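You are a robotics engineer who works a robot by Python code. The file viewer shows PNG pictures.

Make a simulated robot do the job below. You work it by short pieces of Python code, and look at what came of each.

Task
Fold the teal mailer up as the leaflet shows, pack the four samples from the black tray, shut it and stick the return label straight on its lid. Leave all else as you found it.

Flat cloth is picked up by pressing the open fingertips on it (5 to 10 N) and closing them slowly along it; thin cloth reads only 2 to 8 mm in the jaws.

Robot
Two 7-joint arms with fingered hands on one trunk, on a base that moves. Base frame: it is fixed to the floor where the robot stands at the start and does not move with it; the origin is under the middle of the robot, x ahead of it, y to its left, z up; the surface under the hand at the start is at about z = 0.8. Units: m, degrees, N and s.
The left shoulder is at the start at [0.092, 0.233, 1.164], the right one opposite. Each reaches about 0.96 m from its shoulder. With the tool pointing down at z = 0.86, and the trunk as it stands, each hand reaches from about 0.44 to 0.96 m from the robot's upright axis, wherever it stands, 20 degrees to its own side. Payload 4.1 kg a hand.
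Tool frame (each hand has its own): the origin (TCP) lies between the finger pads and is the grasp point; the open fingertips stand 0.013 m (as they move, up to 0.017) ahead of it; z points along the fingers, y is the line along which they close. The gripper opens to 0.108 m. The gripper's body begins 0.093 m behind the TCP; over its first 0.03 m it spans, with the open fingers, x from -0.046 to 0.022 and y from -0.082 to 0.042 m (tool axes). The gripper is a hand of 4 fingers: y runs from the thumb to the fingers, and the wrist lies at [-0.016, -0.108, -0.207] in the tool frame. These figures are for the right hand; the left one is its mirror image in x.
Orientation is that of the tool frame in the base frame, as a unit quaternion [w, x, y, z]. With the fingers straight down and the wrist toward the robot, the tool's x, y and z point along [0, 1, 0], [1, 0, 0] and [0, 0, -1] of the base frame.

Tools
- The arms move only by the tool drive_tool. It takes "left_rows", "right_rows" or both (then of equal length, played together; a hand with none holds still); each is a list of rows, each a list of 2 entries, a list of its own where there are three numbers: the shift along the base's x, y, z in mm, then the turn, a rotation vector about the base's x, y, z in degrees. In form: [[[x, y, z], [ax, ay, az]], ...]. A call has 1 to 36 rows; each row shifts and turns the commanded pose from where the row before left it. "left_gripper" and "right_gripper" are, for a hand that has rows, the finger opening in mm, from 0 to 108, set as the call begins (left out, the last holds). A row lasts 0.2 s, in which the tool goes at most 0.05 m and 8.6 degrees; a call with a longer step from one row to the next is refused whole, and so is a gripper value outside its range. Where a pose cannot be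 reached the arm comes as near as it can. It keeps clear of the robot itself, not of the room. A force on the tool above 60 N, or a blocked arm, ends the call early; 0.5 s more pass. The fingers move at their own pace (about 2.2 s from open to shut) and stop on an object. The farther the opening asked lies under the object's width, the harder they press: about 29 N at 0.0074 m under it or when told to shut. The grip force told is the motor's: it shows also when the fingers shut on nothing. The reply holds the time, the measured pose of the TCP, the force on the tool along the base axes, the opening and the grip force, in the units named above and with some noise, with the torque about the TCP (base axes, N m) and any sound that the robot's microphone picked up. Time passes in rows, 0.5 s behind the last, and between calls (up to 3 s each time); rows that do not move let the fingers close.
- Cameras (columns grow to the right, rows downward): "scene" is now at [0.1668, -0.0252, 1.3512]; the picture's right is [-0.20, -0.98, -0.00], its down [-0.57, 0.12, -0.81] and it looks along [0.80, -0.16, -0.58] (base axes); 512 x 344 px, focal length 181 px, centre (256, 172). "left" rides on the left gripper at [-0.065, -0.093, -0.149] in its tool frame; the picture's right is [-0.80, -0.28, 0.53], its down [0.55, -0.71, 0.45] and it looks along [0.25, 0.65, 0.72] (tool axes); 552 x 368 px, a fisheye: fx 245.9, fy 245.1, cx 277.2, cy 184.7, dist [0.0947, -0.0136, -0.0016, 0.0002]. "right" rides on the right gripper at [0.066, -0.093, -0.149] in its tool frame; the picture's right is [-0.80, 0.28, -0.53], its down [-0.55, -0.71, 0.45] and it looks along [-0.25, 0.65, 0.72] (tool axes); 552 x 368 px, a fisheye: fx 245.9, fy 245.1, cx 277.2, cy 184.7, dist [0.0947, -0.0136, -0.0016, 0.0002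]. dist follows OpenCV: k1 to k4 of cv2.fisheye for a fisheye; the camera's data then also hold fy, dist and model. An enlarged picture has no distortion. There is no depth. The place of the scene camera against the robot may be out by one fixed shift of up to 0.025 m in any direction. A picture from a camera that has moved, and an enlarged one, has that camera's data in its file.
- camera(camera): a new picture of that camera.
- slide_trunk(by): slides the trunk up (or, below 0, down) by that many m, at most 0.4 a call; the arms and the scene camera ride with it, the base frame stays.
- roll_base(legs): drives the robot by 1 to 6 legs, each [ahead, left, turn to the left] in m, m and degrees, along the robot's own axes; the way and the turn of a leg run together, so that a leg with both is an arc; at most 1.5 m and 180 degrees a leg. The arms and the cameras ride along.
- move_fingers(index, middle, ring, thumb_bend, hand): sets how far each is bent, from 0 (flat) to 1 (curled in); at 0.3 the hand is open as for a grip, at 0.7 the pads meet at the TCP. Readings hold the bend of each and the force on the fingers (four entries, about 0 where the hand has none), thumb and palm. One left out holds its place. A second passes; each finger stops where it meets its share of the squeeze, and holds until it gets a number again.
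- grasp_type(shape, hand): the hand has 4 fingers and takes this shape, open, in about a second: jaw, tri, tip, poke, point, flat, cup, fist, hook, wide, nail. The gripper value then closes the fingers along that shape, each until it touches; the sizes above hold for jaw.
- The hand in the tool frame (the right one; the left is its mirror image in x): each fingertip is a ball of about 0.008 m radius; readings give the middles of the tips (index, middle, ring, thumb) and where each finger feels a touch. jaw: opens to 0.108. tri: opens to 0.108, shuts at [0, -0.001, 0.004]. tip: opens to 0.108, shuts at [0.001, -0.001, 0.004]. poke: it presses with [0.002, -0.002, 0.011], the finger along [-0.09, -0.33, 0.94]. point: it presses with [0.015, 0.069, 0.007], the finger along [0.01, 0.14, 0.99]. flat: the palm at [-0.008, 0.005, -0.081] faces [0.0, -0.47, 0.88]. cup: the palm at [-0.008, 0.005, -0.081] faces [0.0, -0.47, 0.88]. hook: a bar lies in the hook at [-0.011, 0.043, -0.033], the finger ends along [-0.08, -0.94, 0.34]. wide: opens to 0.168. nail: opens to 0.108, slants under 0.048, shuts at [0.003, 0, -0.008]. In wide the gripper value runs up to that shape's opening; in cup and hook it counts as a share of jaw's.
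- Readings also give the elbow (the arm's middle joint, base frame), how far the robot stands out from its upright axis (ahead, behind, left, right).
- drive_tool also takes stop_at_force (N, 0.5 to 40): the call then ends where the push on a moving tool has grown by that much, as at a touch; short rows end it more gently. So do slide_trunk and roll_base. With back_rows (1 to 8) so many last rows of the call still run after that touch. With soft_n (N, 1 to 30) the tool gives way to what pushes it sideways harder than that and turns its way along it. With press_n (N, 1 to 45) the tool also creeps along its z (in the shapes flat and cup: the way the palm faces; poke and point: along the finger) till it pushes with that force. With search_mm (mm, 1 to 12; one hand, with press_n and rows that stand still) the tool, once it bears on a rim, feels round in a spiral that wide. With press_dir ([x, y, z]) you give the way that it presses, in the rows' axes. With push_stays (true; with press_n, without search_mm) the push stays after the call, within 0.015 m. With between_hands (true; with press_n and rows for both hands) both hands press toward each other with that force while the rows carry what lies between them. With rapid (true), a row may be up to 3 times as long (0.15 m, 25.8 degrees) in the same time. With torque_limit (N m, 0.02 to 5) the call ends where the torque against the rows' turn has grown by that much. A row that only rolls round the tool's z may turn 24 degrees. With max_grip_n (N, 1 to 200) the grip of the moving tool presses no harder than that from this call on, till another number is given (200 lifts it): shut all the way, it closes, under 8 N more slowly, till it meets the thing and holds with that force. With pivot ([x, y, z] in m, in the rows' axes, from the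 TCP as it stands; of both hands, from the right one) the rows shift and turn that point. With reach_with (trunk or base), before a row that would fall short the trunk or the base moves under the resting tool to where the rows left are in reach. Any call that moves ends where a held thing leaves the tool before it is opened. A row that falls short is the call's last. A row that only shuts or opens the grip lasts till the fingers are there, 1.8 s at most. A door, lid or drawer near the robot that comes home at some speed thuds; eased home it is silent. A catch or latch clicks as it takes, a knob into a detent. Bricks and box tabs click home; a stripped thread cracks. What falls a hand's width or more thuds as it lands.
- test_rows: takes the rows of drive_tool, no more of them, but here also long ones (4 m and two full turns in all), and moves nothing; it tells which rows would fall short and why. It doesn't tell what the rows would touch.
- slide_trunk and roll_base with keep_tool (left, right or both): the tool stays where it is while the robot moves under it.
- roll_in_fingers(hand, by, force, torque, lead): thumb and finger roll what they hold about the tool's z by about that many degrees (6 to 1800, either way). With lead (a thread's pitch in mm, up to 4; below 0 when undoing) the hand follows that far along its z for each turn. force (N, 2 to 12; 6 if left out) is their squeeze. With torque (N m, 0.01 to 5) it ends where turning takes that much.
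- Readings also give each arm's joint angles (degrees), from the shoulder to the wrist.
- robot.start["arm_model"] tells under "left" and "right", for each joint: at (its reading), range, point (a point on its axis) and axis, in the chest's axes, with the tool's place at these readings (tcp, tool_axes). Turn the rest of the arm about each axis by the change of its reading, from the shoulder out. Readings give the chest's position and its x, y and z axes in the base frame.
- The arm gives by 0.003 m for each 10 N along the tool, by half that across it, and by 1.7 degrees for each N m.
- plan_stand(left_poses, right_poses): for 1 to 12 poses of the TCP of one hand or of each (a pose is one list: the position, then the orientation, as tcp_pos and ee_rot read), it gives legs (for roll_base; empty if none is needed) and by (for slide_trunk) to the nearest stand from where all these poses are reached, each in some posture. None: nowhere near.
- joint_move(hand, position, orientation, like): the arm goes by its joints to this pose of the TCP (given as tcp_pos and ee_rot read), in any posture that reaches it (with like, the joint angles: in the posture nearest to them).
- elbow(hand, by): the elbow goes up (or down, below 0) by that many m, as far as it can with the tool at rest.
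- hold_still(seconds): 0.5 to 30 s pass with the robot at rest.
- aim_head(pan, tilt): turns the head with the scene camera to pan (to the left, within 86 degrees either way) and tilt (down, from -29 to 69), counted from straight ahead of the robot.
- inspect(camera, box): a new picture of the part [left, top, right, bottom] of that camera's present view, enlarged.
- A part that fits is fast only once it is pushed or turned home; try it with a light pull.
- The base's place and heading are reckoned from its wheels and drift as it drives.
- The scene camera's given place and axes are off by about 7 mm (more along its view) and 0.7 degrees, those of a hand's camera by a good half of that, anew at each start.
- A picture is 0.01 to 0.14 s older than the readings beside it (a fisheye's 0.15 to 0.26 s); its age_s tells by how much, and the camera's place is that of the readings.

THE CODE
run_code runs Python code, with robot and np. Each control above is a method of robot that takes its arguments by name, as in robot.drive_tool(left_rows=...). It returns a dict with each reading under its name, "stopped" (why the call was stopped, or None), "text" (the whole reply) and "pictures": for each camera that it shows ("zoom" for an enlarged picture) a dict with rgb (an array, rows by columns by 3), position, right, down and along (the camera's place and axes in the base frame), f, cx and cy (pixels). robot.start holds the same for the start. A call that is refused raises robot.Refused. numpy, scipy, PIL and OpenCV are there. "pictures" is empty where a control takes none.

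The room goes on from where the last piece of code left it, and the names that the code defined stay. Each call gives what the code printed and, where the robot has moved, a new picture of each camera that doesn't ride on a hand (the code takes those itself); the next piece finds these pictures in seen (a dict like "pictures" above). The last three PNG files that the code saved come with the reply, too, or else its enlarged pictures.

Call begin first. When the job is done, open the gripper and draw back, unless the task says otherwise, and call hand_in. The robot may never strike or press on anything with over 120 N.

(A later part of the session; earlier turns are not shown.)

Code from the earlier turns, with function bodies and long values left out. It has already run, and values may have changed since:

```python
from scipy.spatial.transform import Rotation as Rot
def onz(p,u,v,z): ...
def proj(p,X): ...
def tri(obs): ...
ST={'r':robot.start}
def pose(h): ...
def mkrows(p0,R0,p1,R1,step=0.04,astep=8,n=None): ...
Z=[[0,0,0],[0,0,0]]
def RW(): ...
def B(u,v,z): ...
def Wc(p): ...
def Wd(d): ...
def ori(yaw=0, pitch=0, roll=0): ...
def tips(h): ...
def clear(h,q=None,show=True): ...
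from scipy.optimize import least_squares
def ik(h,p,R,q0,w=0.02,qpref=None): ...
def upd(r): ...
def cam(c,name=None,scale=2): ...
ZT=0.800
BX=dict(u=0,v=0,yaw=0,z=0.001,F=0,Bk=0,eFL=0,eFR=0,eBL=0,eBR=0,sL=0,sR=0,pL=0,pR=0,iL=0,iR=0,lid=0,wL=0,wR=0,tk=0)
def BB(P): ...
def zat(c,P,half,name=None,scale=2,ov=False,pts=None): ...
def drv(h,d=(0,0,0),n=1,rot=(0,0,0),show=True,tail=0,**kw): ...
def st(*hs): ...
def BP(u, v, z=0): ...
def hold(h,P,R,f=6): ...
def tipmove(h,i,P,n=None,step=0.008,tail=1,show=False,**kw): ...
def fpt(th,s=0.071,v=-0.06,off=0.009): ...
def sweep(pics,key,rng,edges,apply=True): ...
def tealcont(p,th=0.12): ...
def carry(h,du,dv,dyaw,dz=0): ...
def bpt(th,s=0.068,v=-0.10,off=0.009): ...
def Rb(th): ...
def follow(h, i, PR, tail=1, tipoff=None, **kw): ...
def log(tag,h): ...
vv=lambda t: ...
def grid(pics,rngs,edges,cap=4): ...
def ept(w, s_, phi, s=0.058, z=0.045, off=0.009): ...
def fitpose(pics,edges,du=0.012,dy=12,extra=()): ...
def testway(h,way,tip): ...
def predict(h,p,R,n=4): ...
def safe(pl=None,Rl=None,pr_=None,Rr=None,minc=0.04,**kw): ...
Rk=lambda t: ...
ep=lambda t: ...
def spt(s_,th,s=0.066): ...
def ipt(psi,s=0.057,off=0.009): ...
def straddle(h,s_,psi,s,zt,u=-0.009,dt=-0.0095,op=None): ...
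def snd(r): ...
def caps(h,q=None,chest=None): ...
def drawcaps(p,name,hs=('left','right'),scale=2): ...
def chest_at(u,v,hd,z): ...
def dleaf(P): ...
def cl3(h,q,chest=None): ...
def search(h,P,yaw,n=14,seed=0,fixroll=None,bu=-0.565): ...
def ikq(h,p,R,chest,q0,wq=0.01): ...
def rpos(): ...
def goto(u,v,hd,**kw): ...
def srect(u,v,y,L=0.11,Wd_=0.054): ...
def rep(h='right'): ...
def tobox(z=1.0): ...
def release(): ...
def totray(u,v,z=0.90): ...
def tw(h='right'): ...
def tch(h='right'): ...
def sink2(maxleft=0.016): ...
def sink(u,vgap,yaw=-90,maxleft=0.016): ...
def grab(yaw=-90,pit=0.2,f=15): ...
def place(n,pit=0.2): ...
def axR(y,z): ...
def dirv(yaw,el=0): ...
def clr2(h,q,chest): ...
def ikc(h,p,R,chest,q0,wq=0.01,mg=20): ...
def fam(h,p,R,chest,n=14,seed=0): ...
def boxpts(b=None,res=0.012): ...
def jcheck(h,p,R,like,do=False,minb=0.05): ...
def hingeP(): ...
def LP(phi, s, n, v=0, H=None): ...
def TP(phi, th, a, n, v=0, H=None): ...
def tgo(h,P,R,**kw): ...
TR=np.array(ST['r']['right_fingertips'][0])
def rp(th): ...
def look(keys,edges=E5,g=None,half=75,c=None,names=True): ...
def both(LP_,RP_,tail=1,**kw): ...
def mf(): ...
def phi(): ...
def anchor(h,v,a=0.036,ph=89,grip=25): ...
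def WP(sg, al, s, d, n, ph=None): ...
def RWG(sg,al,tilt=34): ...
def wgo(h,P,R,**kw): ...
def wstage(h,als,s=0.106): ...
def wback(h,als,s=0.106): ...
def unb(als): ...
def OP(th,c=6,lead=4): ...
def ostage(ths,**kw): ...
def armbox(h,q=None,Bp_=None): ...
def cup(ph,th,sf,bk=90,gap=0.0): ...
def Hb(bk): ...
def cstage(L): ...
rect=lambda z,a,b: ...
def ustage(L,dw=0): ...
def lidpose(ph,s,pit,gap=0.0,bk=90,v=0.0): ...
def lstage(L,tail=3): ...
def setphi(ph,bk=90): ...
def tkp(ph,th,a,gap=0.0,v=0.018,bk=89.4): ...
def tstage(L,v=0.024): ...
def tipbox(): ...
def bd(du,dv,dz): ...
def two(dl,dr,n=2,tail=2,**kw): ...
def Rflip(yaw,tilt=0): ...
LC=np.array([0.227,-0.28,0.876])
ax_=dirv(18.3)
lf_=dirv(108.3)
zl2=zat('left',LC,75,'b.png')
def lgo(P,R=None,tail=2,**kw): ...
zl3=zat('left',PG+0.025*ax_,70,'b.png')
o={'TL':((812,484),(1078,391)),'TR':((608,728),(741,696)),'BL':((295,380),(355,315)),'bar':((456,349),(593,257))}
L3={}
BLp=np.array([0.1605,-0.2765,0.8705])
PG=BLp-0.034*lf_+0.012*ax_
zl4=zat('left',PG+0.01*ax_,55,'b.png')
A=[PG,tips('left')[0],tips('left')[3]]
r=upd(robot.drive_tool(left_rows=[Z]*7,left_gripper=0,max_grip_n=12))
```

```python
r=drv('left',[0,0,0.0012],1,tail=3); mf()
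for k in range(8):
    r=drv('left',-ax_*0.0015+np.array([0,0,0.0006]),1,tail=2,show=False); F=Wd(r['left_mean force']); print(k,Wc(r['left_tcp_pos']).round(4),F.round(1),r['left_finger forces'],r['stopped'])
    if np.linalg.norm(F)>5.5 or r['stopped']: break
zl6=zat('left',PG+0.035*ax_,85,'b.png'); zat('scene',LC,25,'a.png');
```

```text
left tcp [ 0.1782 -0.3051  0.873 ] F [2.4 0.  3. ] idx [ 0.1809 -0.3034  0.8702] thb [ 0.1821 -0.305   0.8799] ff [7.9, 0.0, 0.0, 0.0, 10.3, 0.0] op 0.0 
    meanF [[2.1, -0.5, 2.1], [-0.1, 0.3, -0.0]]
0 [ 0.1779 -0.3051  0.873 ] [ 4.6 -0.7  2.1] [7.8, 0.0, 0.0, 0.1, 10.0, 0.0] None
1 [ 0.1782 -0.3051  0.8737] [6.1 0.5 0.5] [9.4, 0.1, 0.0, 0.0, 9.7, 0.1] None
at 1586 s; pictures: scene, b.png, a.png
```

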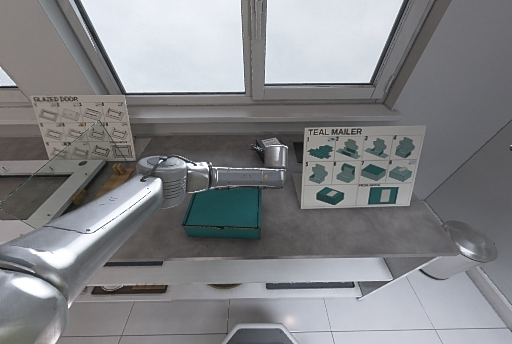

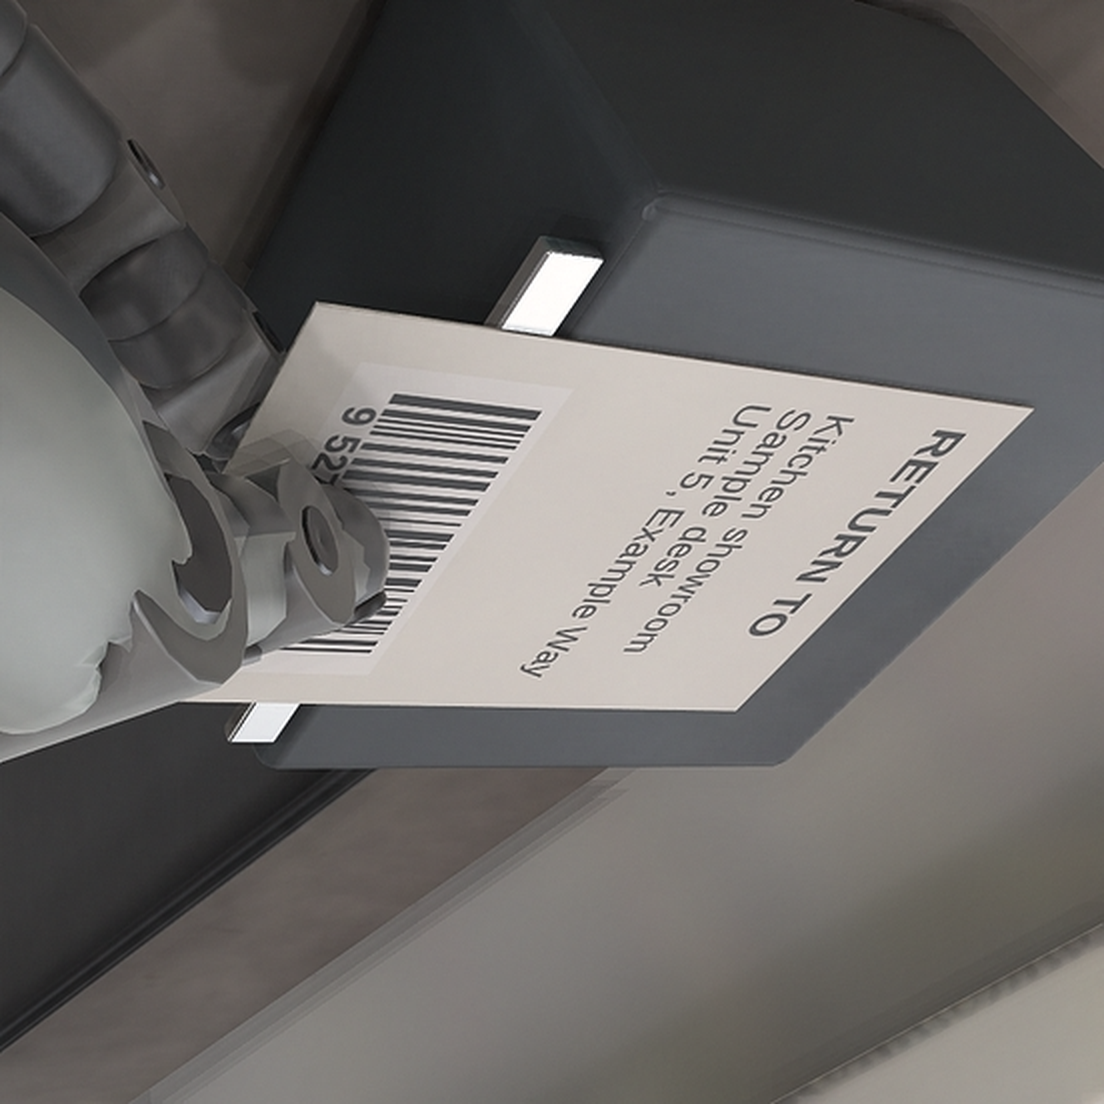

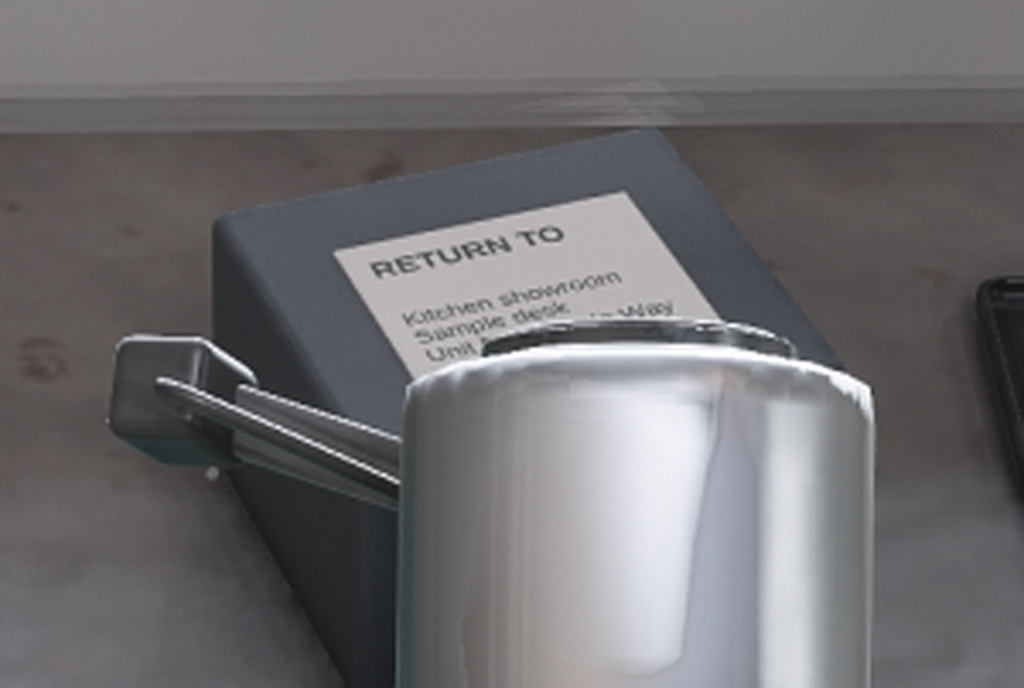

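```python
r=drv('left',ax_*0.0025,1,tail=2); mf()
for k in range(8):
    r=drv('left',np.array([0,0,0.001]),1,tail=2,show=False); F=Wd(r['left_mean force']); print(k,Wc(r['left_tcp_pos']).round(4),F.round(1),r['left_finger forces'],r['stopped'])
    if np.linalg.norm(F)>6 or r['stopped']: break
zl6=zat('left',PG+0.035*ax_,85,'b.png'); zat('scene',LC,25,'a.png');
```

```text
left tcp [ 0.178  -0.3047  0.874 ] F [1.5 0.1 0.8] idx [ 0.1812 -0.3034  0.871 ] thb [ 0.1818 -0.3046  0.8809] ff [9.6, 0.0, 0.1, 0.0, 10.9, 0.0] op 0.0 
    meanF [[1.9, -0.1, 1.2], [0.0, 0.1, -0.2]]
0 [ 0.177  -0.3062  0.8734] [ 0.5  0.2 -0. ] [9.8, 0.2, 0.0, 0.1, 10.1, 0.0] None
1 [ 0.1775 -0.3049  0.877 ] [ 0.1 -0.  -0.2] [9.9, 0.0, 0.1, 0.0, 10.0, 0.0] None
2 [ 0.1774 -0.3053  0.8778] [-0.2 -0.1  0.2] [9.6, 0.0, 0.1, 0.0, 9.9, 0.0] None
3 [ 0.1785 -0.305   0.8775] [-0.1  0.2  0.3] [10.2, 0.1, 0.0, 0.1, 10.2, 0.0] None
4 [ 0.177  -0.3057  0.8796] [-0.5 -0.5  0.3] [10.5, 0.0, 0.0, 0.0, 9.9, 0.1] None
5 [ 0.1784 -0.3053  0.8796] [-0.3 -0.3  0.2] [10.3, 0.0, 0.0, 0.0, 10.3, 0.0] None
6 [ 0.1777 -0.3052  0.8814] [-0.2  0.1 -0.1] [10.1, 0.0, 0.0, 0.0, 10.0, 0.0] None
7 [ 0.1775 -0.3054  0.8805] [ 0.  -0.1  0.1] [9.3, 0.0, 0.0, 0.1, 9.8, 0.0] None
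at 1596 s; pictures: scene, b.png, a.png
```

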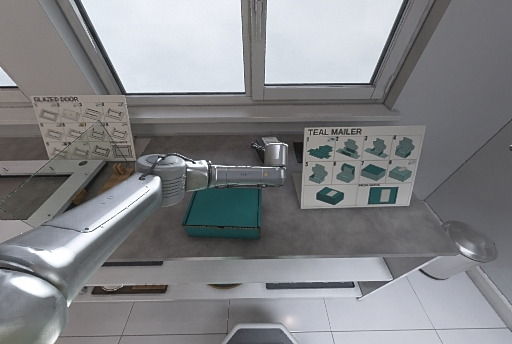

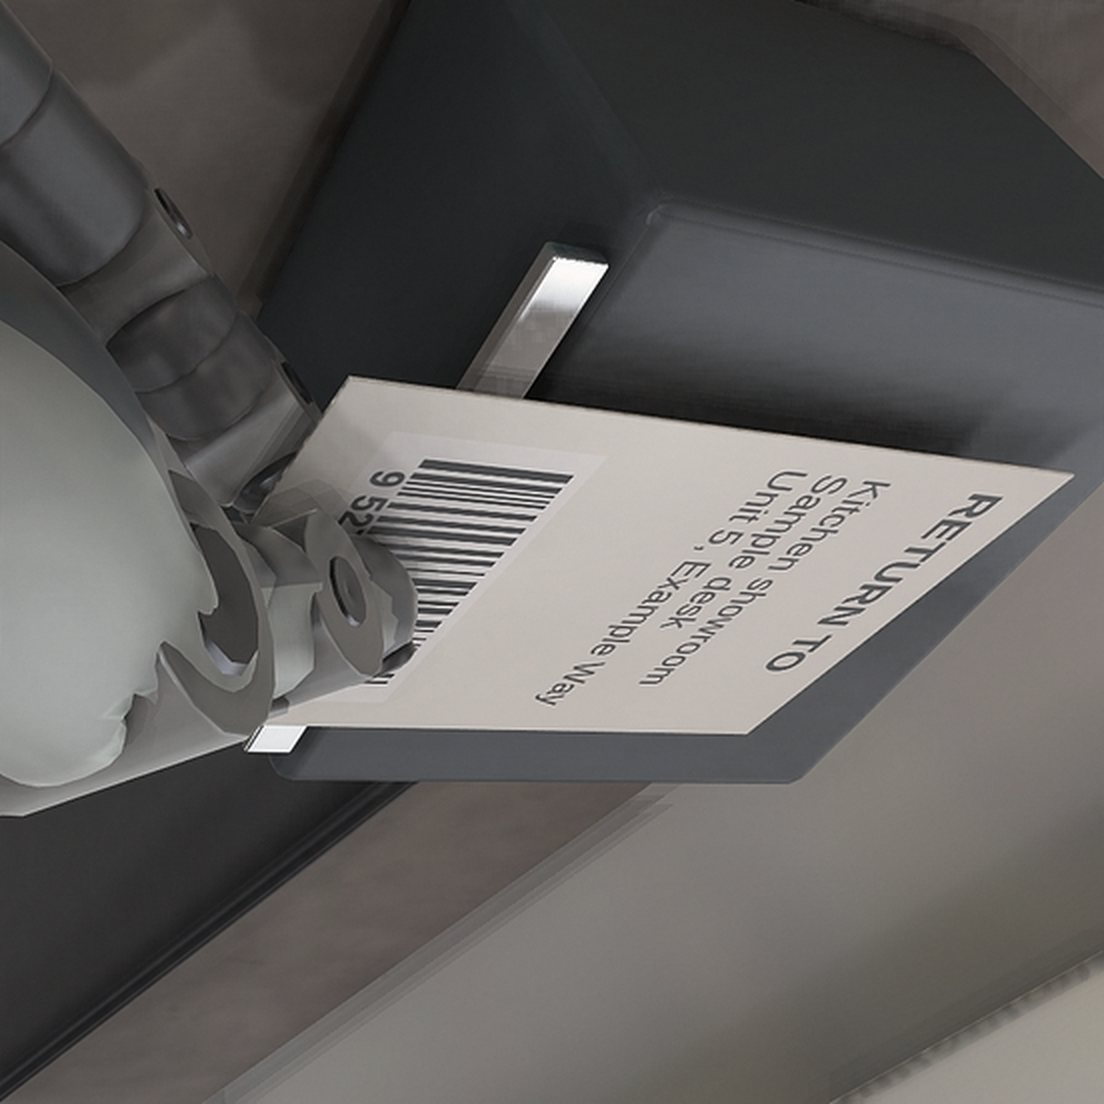

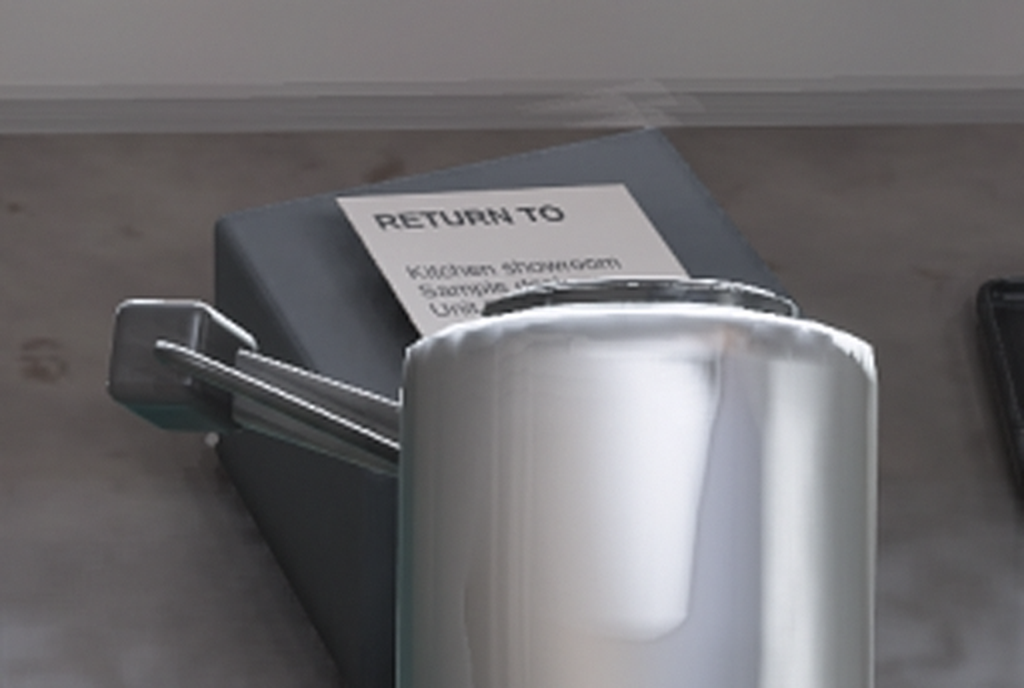

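```python
drv('left',[0,0.002,0.02],4,tail=0); drv('left',[-0.005,0.02,0.05],4,tail=1); print(cl3('left',None))
drv('left',[-0.06,0.10,0.05],6,tail=2); rep('left'); print(armbox('left'))
p,R=pose('left'); LCn=Wc(p)+0.045*ax_
zl7=zat('left',LCn,95,'b.png'); zs7=zat('scene',LCn,35,'a.png'); cam('right','r.png');
```

```text
left tcp [ 0.1769 -0.3022  0.9021] F [-0.9 -0.2 -0.2] idx [ 0.1811 -0.2963  0.8994] thb [ 0.1807 -0.3021  0.9086] ff [9.7, 0.0, 0.1, 0.0, 9.8, 0.0] op 0.0005 
left tcp [ 0.174  -0.2837  0.9512] F [ 0.1 -0.4 -0.1] idx [ 0.177  -0.2814  0.9474] thb [ 0.1778 -0.2829  0.9591] ff [10.3, 0.1, 0.0, 0.0, 10.3, 0.0] op 0.0 
{'upper': 0.4282916156509282, 'fore': 0.3205700148451737, 'fore2': 0.1210465002721429, 'wrist': 0.061572059097481334, 'cam': 0.12548160810470277, 'hand': 0.06593415107366371}
left tcp [ 0.1133 -0.1841  1.0026] F [-0.8 -1.  -0.7] idx [ 0.1161 -0.182   0.998 ] thb [ 0.1171 -0.1833  1.0105] ff [10.7, 0.0, 0.0, 0.0, 10.6, 0.0] op 0.0 
  q [68.3, 40.4, -79.5, 109.2, 27.3, -69.2, -97.5] elbow [-0.191  0.171  1.146] chest z 1.225 {'upper': 0.548, 'fore': 0.439, 'fore2': 0.25, 'wrist': 0.184, 'cam': 0.251, 'hand': 0.149}
   clear left {'glass': (0.179, 'upper'), 'leaflet': (0.146, 'hand')}
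({'fore': 0.185, 'fore2': 0.148, 'wrist': 0.154, 'cam': 0.211}, np.float64(0.965))
at 1601 s; pictures: scene, b.png, a.png, r.png
```

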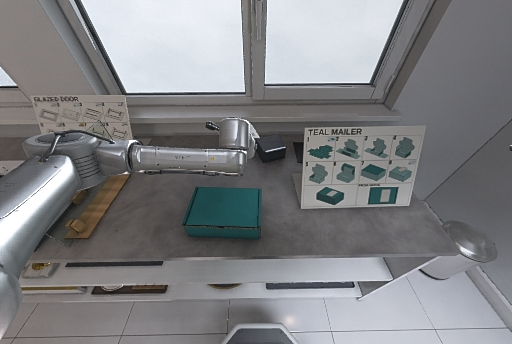

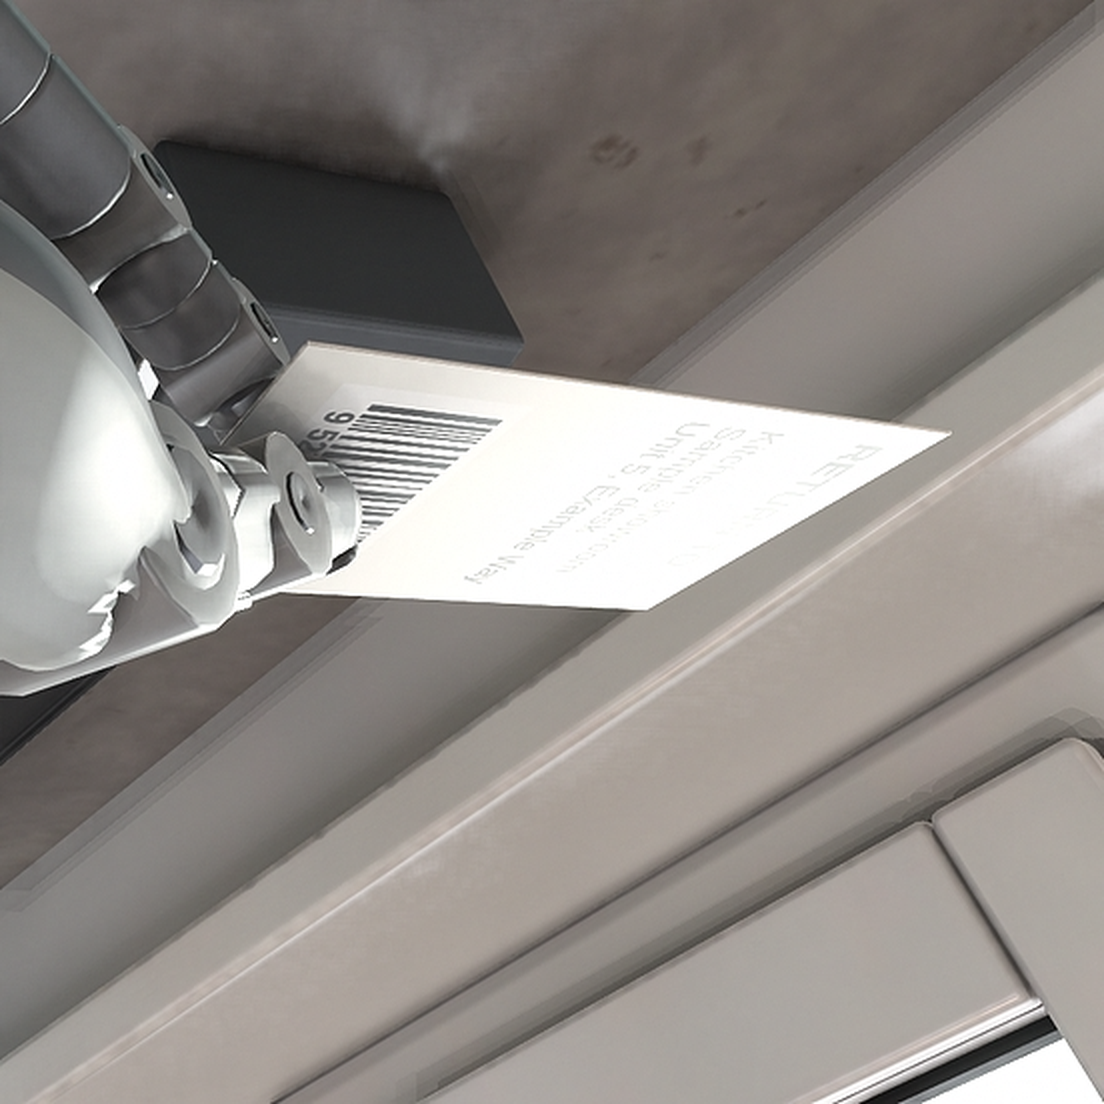

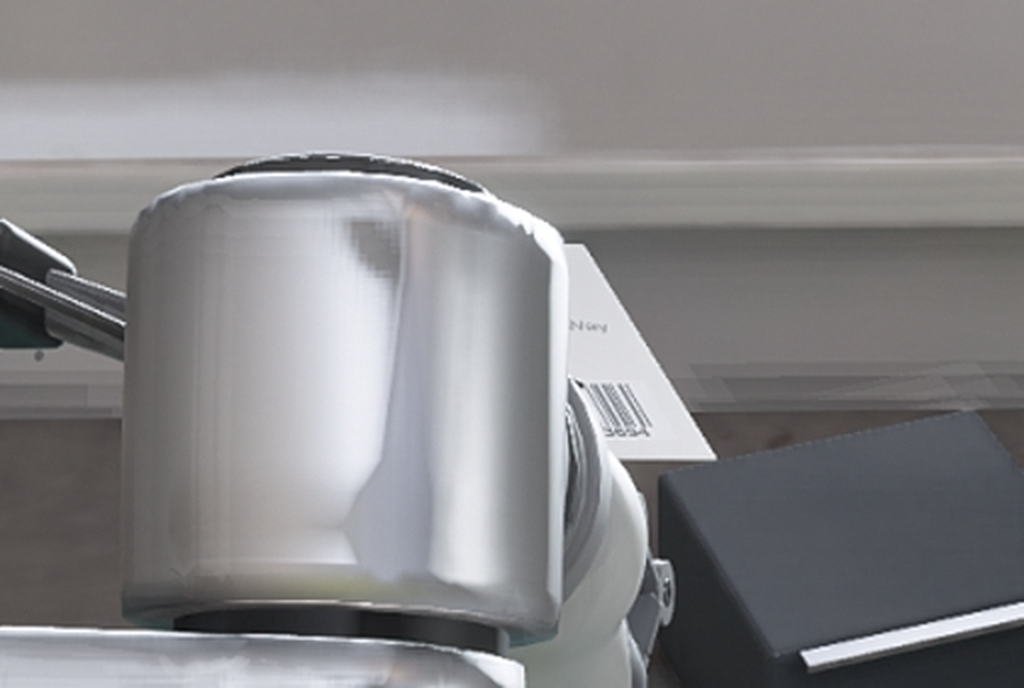

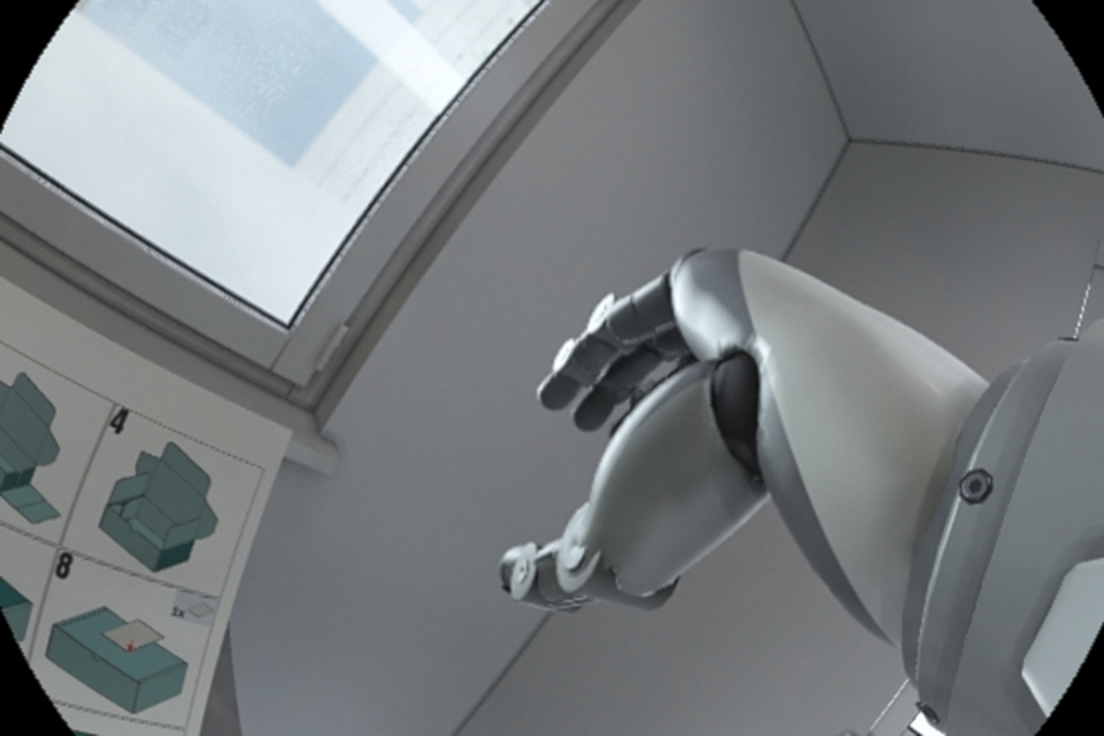

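```python
LW,LH=0.0762,0.1143
LCORN={'BL':np.array([-LH/2,LW/2,0]),'BR':np.array([-LH/2,-LW/2,0]),'TL':np.array([LH/2,LW/2,0]),'TR':np.array([LH/2,-LW/2,0])}
def fitlab(obs,c0,ypr0,show=True,wts=None):
    def f(x):
        R=Rot.from_euler('ZYX',x[3:],degrees=True); out=[]
        for p,k,a in obs:
            X=BB(x[:3]+R.apply(LCORN[k])); d=np.linalg.norm(X-np.array(p['position']))
            out+=list((proj(p,X)-np.array(a)/2)/p['f']*d*1000)
        return np.array(out)
    s=least_squares(f,np.r_[c0,ypr0],x_scale=[1e-3]*3+[1]*3); x=s.x
    if show: print('label c',x[:3].round(4),'yaw/pitch/roll',x[3:].round(1),'res mm',f(x).round(1))
    return x[:3],Rot.from_euler('ZYX',x[3:],degrees=True)
def inhand(c,R):
    p,Rh=pose('left'); return Rh.inv().apply(BB(c)-p),Rh.inv()*RW()*R
oL=[(zl7,'BL',(308,343)),(zl7,'TL',(951,433)),(zl7,'TR',(648,610))]; oS=[(zs7,'TR',(582,244)),(zs7,'BR',(716,459))]
c,R=fitlab(oL,LCn,[18,0,10]); print(inhand(c,R)[0].round(4))
c,R=fitlab(oL+oS,LCn,[18,0,10]); LIH=inhand(c,R); print(LIH[0].round(4))
goto(-0.82,-0.21,-1.3); goto(-0.82,-0.11,-1.3); st('left'); print(ST['r']['left_fingertips'])
p,Rh=pose('left'); LCn=Wc(p+Rh.apply(LIH[0]))
zl8=zat('left',LCn,95,'b.png'); print({k:(proj(zl8,p+Rh.apply(LIH[0]+LIH[1].apply(v)))*2).round() for k,v in LCORN.items()})
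```

```text
label c [ 0.1618 -0.1707  1.0002] yaw/pitch/roll [17.8 -1.  13.2] res mm [-0. -0.  0.  0. -0. -0.]
[-0.0247 -0.0028  0.0437]
label c [ 0.1625 -0.1711  0.9995] yaw/pitch/roll [17.8 -1.2 13.5] res mm [ 0.  -0.1 -0.3  0.2 -0.2 -0.3 -0.3 -0.4 -0.1 -0.1]
[-0.0245 -0.0022  0.0446]
robot at [-0.815 -0.211 -1.436] None
robot at [-0.819 -0.109 -1.336] None
left tcp [-0.078  -0.0843  1.0014] F [ 0.5 -0.1 -0.4] idx [-0.0741 -0.0821  0.9975] thb [-0.0742 -0.0835  1.0093] ff [10.6, 0.0, 0.1, 0.0, 10.6, 0.0] op 0.0 
[[-0.003, 0.0035, 0.0038], [0.0094, -0.0032, -0.0631], [0.0279, -0.0035, -0.0708], [-0.0017, -0.0083, 0.0025]]
{'BL': array([297., 344.]), 'BR': array([ 92., 583.]), 'TL': array([930., 437.]), 'TR': array([627., 613.])}
at 1605 s; pictures: scene, b.png
```

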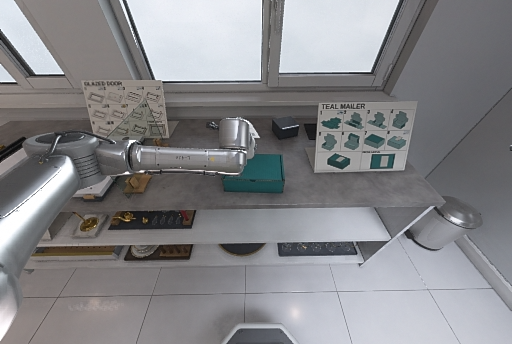

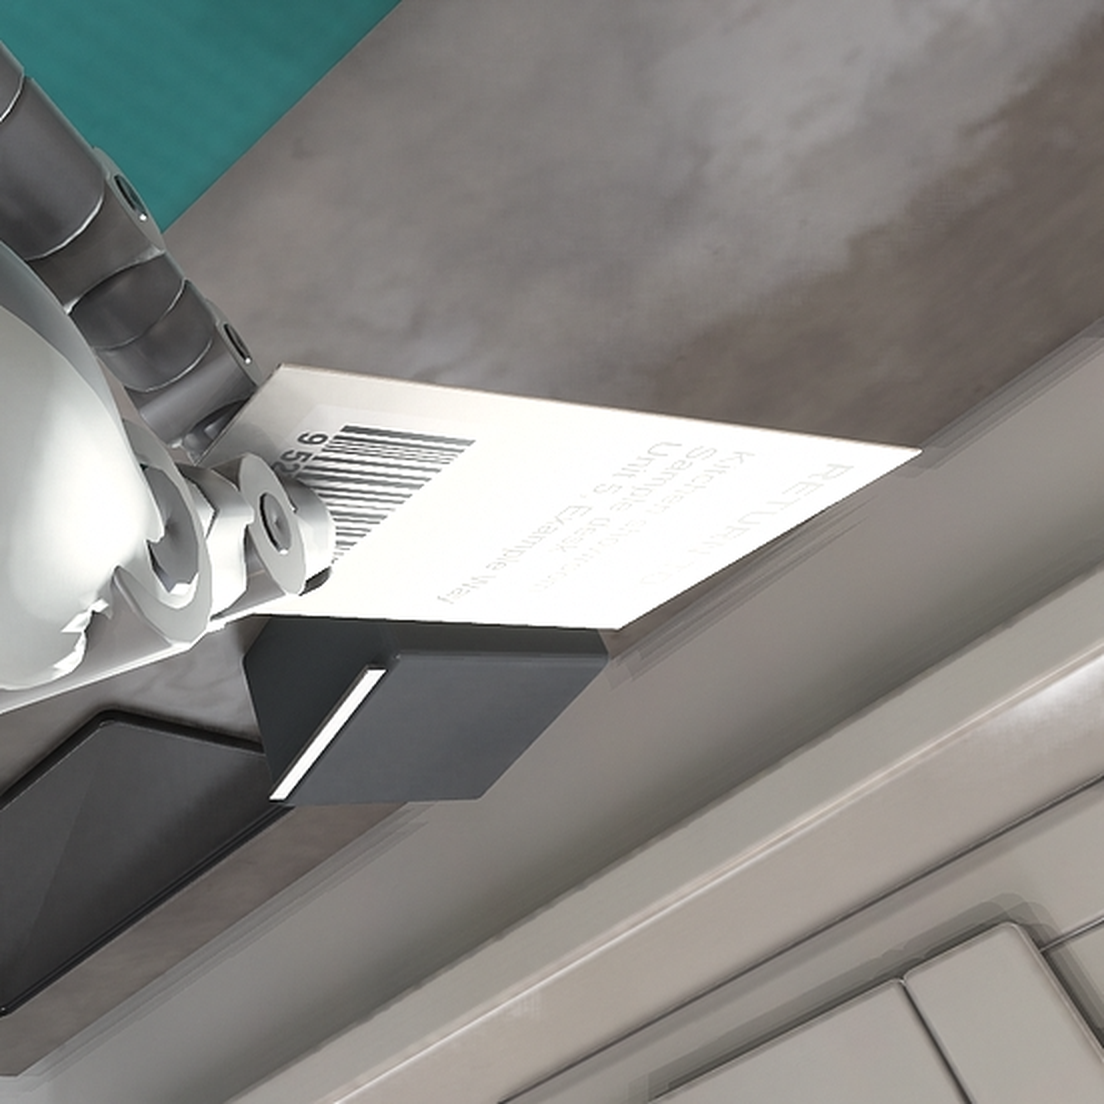

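```python
BX.update(u=-0.1145,v=-0.105,yaw=-4.1)
ZL=0.0835  # lid top at the back, box frame
def labpose(tau,h,du=0,dv=0,dyaw=0):
    Rl=Rot.from_euler('ZYX',[BX['yaw']+dyaw,tau,0],degrees=True)
    far=BP(LH/2+du,-0.0197+dv,ZL+h); c=far-Rl.apply([LH/2,0,0])
    Rh=RW()*Rl*LIH[1].inv(); p=BB(c)-Rh.apply(LIH[0]); return p,Rh
FING=np.array([[-0.003,0.0035,0.004,0.008],[-0.005,0.016,-0.02,0.009],[-0.007,0.034,-0.045,0.011],[-0.009,0.028,-0.088,0.014],[0.01,0.033,-0.035,0.011],[0.01,0.012,-0.03,0.01],[0.028,0.033,-0.04,0.011],[0.028,0.012,-0.035,0.01]])
def tobox(P_): return Rot.from_euler('z',-BX['yaw'],degrees=True).apply(np.array(P_)-np.array([BX['u'],BX['v'],ZT]))
q=np.array(ST['r']['left_joint angles'])
for tau in (14,18,22):
    p,Rh=labpose(tau,0); q1,e=ik('left',p,Rh,q); print(tau,Wc(p).round(3),q1.round(0),round(e,1),round(clear('left',q1,False),3),'z',Wd(Rh.apply([0,0,1])).round(2),'x',Wd(Rh.apply([1,0,0])).round(2))
    print('    ',[(round(float(tobox(Wc(p+Rh.apply(f[:3])))[0]),3),round(float(tobox(Wc(p+Rh.apply(f[:3])))[2]-f[3]-0.082),3)) for f in FING])
fam('right',BB(BP(0.03,-0.09,0.2)),ori(60,20),None,n=12);
```

```text
14 [-0.162 -0.118  0.913] [  59.   46.  -81.  113.   37.  -41. -108.] 0.0 0.156 z [ 0.77 -0.6  -0.22] x [-0.52 -0.79  0.33]
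     [(-0.043, 0.018), (-0.066, 0.01), (-0.092, -0.004), (-0.124, 0.007), (-0.091, 0.0), (-0.08, 0.02), (-0.104, 0.007), (-0.092, 0.027)]
18 [-0.16  -0.118  0.92 ] [  62.   46.  -80.  113.   46.  -43. -111.] 0.0 0.155 z [ 0.75 -0.6  -0.27] x [-0.5  -0.79  0.36]
     [(-0.041, 0.025), (-0.065, 0.018), (-0.091, 0.006), (-0.122, 0.02), (-0.09, 0.011), (-0.078, 0.029), (-0.102, 0.019), (-0.089, 0.037)]
22 [-0.157 -0.118  0.927] [  63.   46.  -77.  113.   55.  -45. -115.] 0.0 0.155 z [ 0.73 -0.6  -0.33] x [-0.47 -0.79  0.39]
     [(-0.039, 0.032), (-0.063, 0.027), (-0.09, 0.017), (-0.119, 0.032), (-0.089, 0.021), (-0.075, 0.038), (-0.1, 0.03), (-0.086, 0.047)]
   right [  85.   53. -106.   84.    1.   15.   91.] marg 41.0 elbow [-0.41 -0.55  1.27] wr [-0.16 -0.35  1.16] clr 0.157
   right [ 108.   42. -128.   76. -145.  -24. -101.] marg 19.0 elbow [-0.39 -0.46  1.38] wr [-0.16 -0.35  1.16] clr 0.157
   right [ 108.  -13.  131.   74.  -45.  -89. -107.] marg 10.0 elbow [-0.4  -0.16  1.29] wr [-0.16 -0.35  1.16] clr 0.157
   right [ 55.  40. -41.  71. -83.  50. 138.] marg 34.0 elbow [-0.43 -0.54  1.09] wr [-0.16 -0.35  1.16] clr 0.146
   right [ 49.  36. -32.  95.  73. -58. -15.] marg 49.0 elbow [-0.45 -0.52  1.05] wr [-0.16 -0.35  1.16] clr 0.157
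   right [ 70.  52. -70.  96.  91. -29.  -9.] marg 48.0 elbow [-0.43 -0.57  1.2 ] wr [-0.16 -0.35  1.16] clr 0.157
   right [ 66.  49. -69.  73. -58.  34. 131.] marg 41.0 elbow [-0.42 -0.56  1.17] wr [-0.16 -0.35  1.16] clr 0.15
at 1605 s; pictures: none, as the robot has not moved
```

```python
def lto(tau,h,du=0,dv=0,dyaw=0,step=0.02,astep=4,tail=2,**kw):
    p,Rh=labpose(tau,h,du,dv,dyaw); rows=mkrows(*pose('left'),p,Rh,step,astep)
    r=upd(robot.drive_tool(left_rows=rows+[Z]*tail,**kw)); st('left'); return r
lto(17,0.06); rep('left')
upd(robot.grasp_type(shape='point',hand='right'))
jcheck('right',B(-0.17,-0.36,1.12),ori(55,20),[60,60,-70,110,60,-35,20],do=False)
jcheck('right',B(-0.17,-0.36,1.12),ori(55,20),[60,70,-90,110,0,-10,90],do=False)
```

```text
left tcp [-0.1623 -0.1178  0.9787] F [ 0.7  0.2 -0.7] idx [-0.1593 -0.1182  0.9735] thb [-0.1559 -0.118   0.9834] ff [10.6, 0.0, 0.1, 0.0, 10.7, 0.1] op 0.0001 
  q [65.3, 49.5, -76.5, 119.0, 49.7, -46.6, -110.6] elbow [-0.408  0.327  1.162] chest z 1.2258 {'upper': 0.782, 'fore': 0.675, 'fore2': 0.502, 'wrist': 0.409, 'cam': 0.455, 'hand': 0.306}
   clear left {'glass': (0.161, 'upper')}
right [ 58.  76. -44. 112. 103. -43. -12.] 0.0 box 0.193 obs 0.197 zmin 1.06
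right [  92.   81. -106.   98.  -14.   26.  106.] 0.0 box 0.17 obs 0.198 zmin 1.086
at 1609 s; pictures: scene
```

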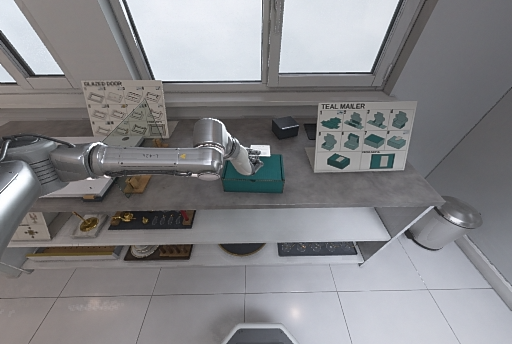

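```python
jcheck('right',B(-0.17,-0.36,1.12),ori(55,20),[60,60,-70,110,60,-35,20],do=True); rep('right')
RR=ori(60,20)
TRi=np.array(ST['r']['right_fingertips'][0]); print(TRi,TR)
follow('right',0,[(BP(0.075,-0.075,0.185),RR)],tipoff=TR,tail=2); st(); rep('right')
LCn=BP(0,-0.02,0.11)
zs=zat('scene',LCn,42,'z.png'); zl=zat('left',LCn,125,'l.png'); zr=zat('right',LCn,135,'r.png');
```

```text
right [ 58.  76. -44. 112. 103. -43. -12.] 0.0 box 0.193 obs 0.197 zmin 1.06
t 1612.6 stopped: None
  right pos [0.4079, -0.5492, 1.1202] q [0.062, 0.357, 0.918, 0.164] F [-0.4, 0.0, -0.2] open 0.0 grip 0.1
  joints [57.9, 76.9, -43.2, 112.7, 103.8, -43.4, -11.2] elbow W [-0.553 -0.684  1.231]
  q [57.9, 76.9, -43.2, 112.7, 103.8, -43.4, -11.2] elbow [-0.553 -0.684  1.231] chest z 1.2146 {'upper': 0.566, 'fore': 0.497, 'fore2': 0.409, 'wrist': 0.3, 'cam': 0.369, 'hand': 0.225}
   clear right {}
[0.0144 0.0671 0.0001] [ 0.015   0.0664 -0.0001]
left tcp [-0.1617 -0.1166  0.9788] F [-0.4  0.5 -0.2] idx [-0.1607 -0.117   0.9737] thb [-0.1565 -0.1173  0.9833] ff [11.1, 0.1, 0.0, 0.0, 11.1, 0.0] op 0.0004 
right tcp [-0.0654 -0.2461  0.9633] F [0.3 0.3 0.1] idx [-0.0462 -0.1842  0.9858] thb [-0.064  -0.2205  1.0018] ff [0.1, 0.1, 0.0, 0.0, 0.1, 0.0] op 0.0 
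  q [58.9, 48.7, -53.4, 87.9, 94.1, -39.8, -24.1] elbow [-0.441 -0.572  1.132] chest z 1.2202 {'upper': 0.419, 'fore': 0.336, 'fore2': 0.23, 'wrist': 0.121, 'cam': 0.189, 'hand': 0.098}
   clear right {'leaflet': (0.095, 'hand')}
at 1617 s; pictures: scene, z.png, l.png, r.png
```

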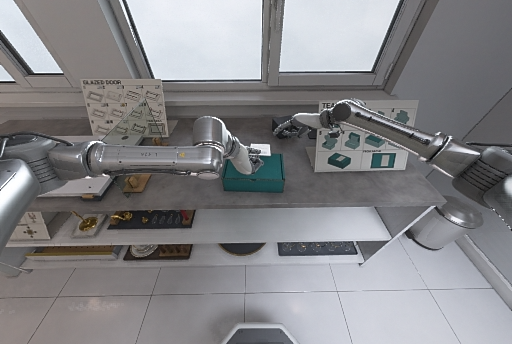

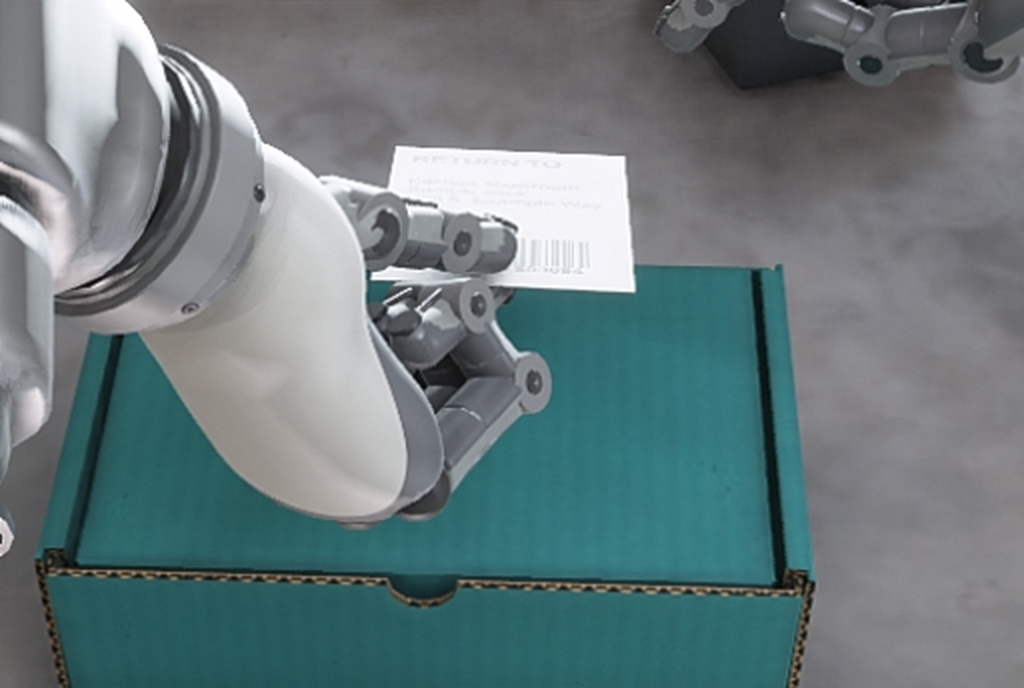

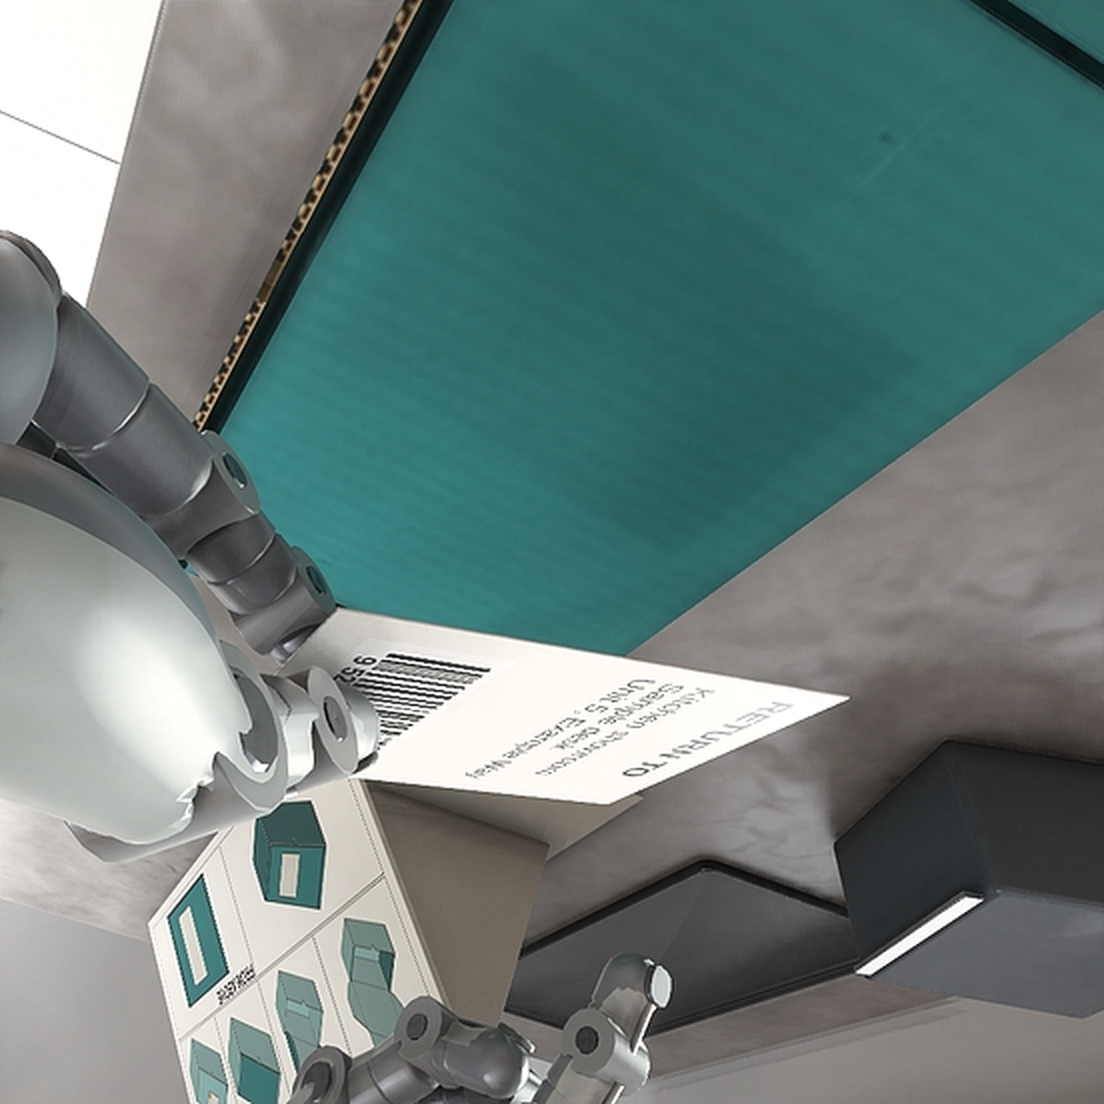

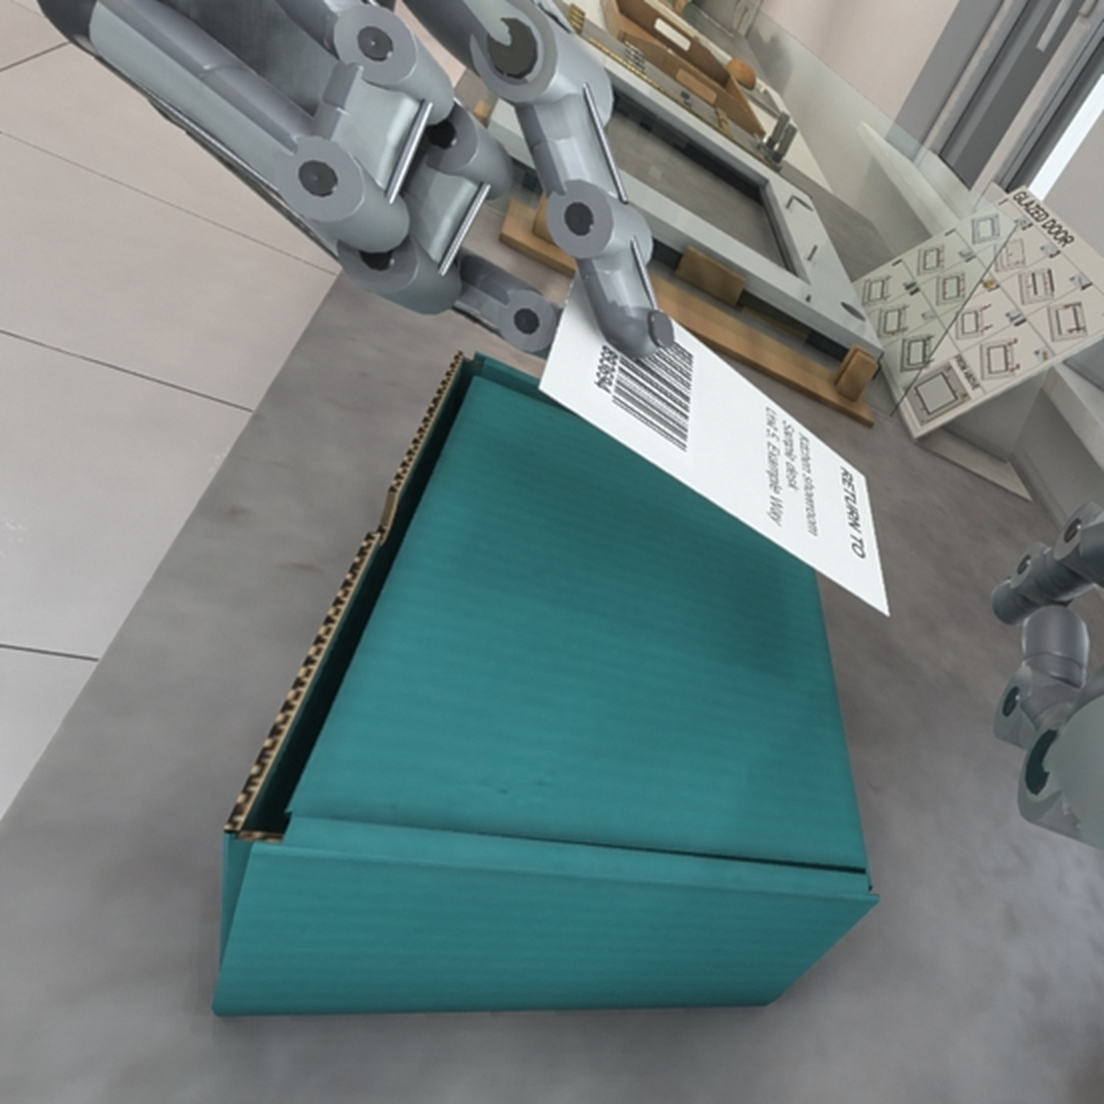

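```python
p,Rh=pose('left'); c0=Wc(p+Rh.apply(LIH[0]))
obs=[(zs,'TL',(395,146)),(zs,'TR',(626,156)),(zs,'BR',(635,292)),(zr,'TR',(889,615)),(zr,'TL',(866,478)),(zr,'BR',(539,389)),(zl,'BL',(338,607)),(zl,'TL',(849,697)),(zl,'TR',(610,803))]
print(c0.round(4)); c,R=fitlab(obs,c0,[-4,17,0])
for i in range(3): fitlab(obs[3*i:3*i+3],c0,[-4,17,0])
def fitbox(obs):
    def f(x):
        out=[]
        for p,k,a in obs:
            X=BB(Rot.from_euler('z',x[2],degrees=True).apply(k)+[x[0],x[1],ZT+x[3]]); d=np.linalg.norm(X-np.array(p['position']))
            out+=list((proj(p,X)-np.array(a)/2)/p['f']*d*1000)
        return np.array(out)
    s=least_squares(f,[BX['u'],BX['v'],BX['yaw'],0],x_scale=[1e-3,1e-3,1,1e-3]); print('box',s.x.round(4),f(s.x).round(1)); return s.x
ob=[(zs,(0.078,-0.1215,0.083),(781,265)),(zs,(-0.078,-0.1215,0.083),(814,571)),(zs,(-0.078,0.1215,0.083),(37,549)),(zr,(0.078,-0.1215,0.083),(878,893)),(zr,(-0.078,-0.1215,0.083),(252,845)),(zr,(-0.078,0.1215,0.083),(478,353)),(zr,(-0.078,-0.1215,0.001),(215,1012))]
fitbox(ob); fitbox(ob[:3]); fitbox(ob[3:]);
```

```text
[-0.1146 -0.1235  0.9607]
label c [-0.1168 -0.1211  0.9659] yaw/pitch/roll [-3.2 14.8  4.2] res mm [-2.  -4.7 -2.4 -1.5 -0.4  1.6  0.4  1.4 -0.6  1.9  2.2 -0.4 -1.5 -0.3
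 -1.9 -1.4 -2.9 -0.3]
label c [-0.1199 -0.122   0.9664] yaw/pitch/roll [-4.3 16.5  1. ] res mm [ 0.  0.  0. -0.  0. -0.]
label c [-0.1174 -0.1196  0.9656] yaw/pitch/roll [-3.5 13.4  4.9] res mm [-0. -0. -0. -0.  0. -0.]
label c [-0.1138 -0.1229  0.9641] yaw/pitch/roll [-2.4 13.7  5.1] res mm [-0.  0.  0.  0.  0.  0.]
box [-1.1330e-01 -9.9800e-02 -3.9774e+00  6.0000e-04] [ 1.1 -0.9  0.8  3.1 -1.1  2.9  1.7  1.4  1.7 -0.8  1.1 -1.6 -0.5  0.1]
box [-0.1055 -0.1001 -4.2179 -0.0044] [ 0.3 -1.5 -0.8  1.2  0.6  0.3]
box [-1.1360e-01 -9.8500e-02 -3.8943e+00 -1.7000e-03] [-0.1  1.3  1.3 -0.5 -0.4 -0.2 -0.8 -0.2]
at 1617 s; pictures: none, as the robot has not moved
```

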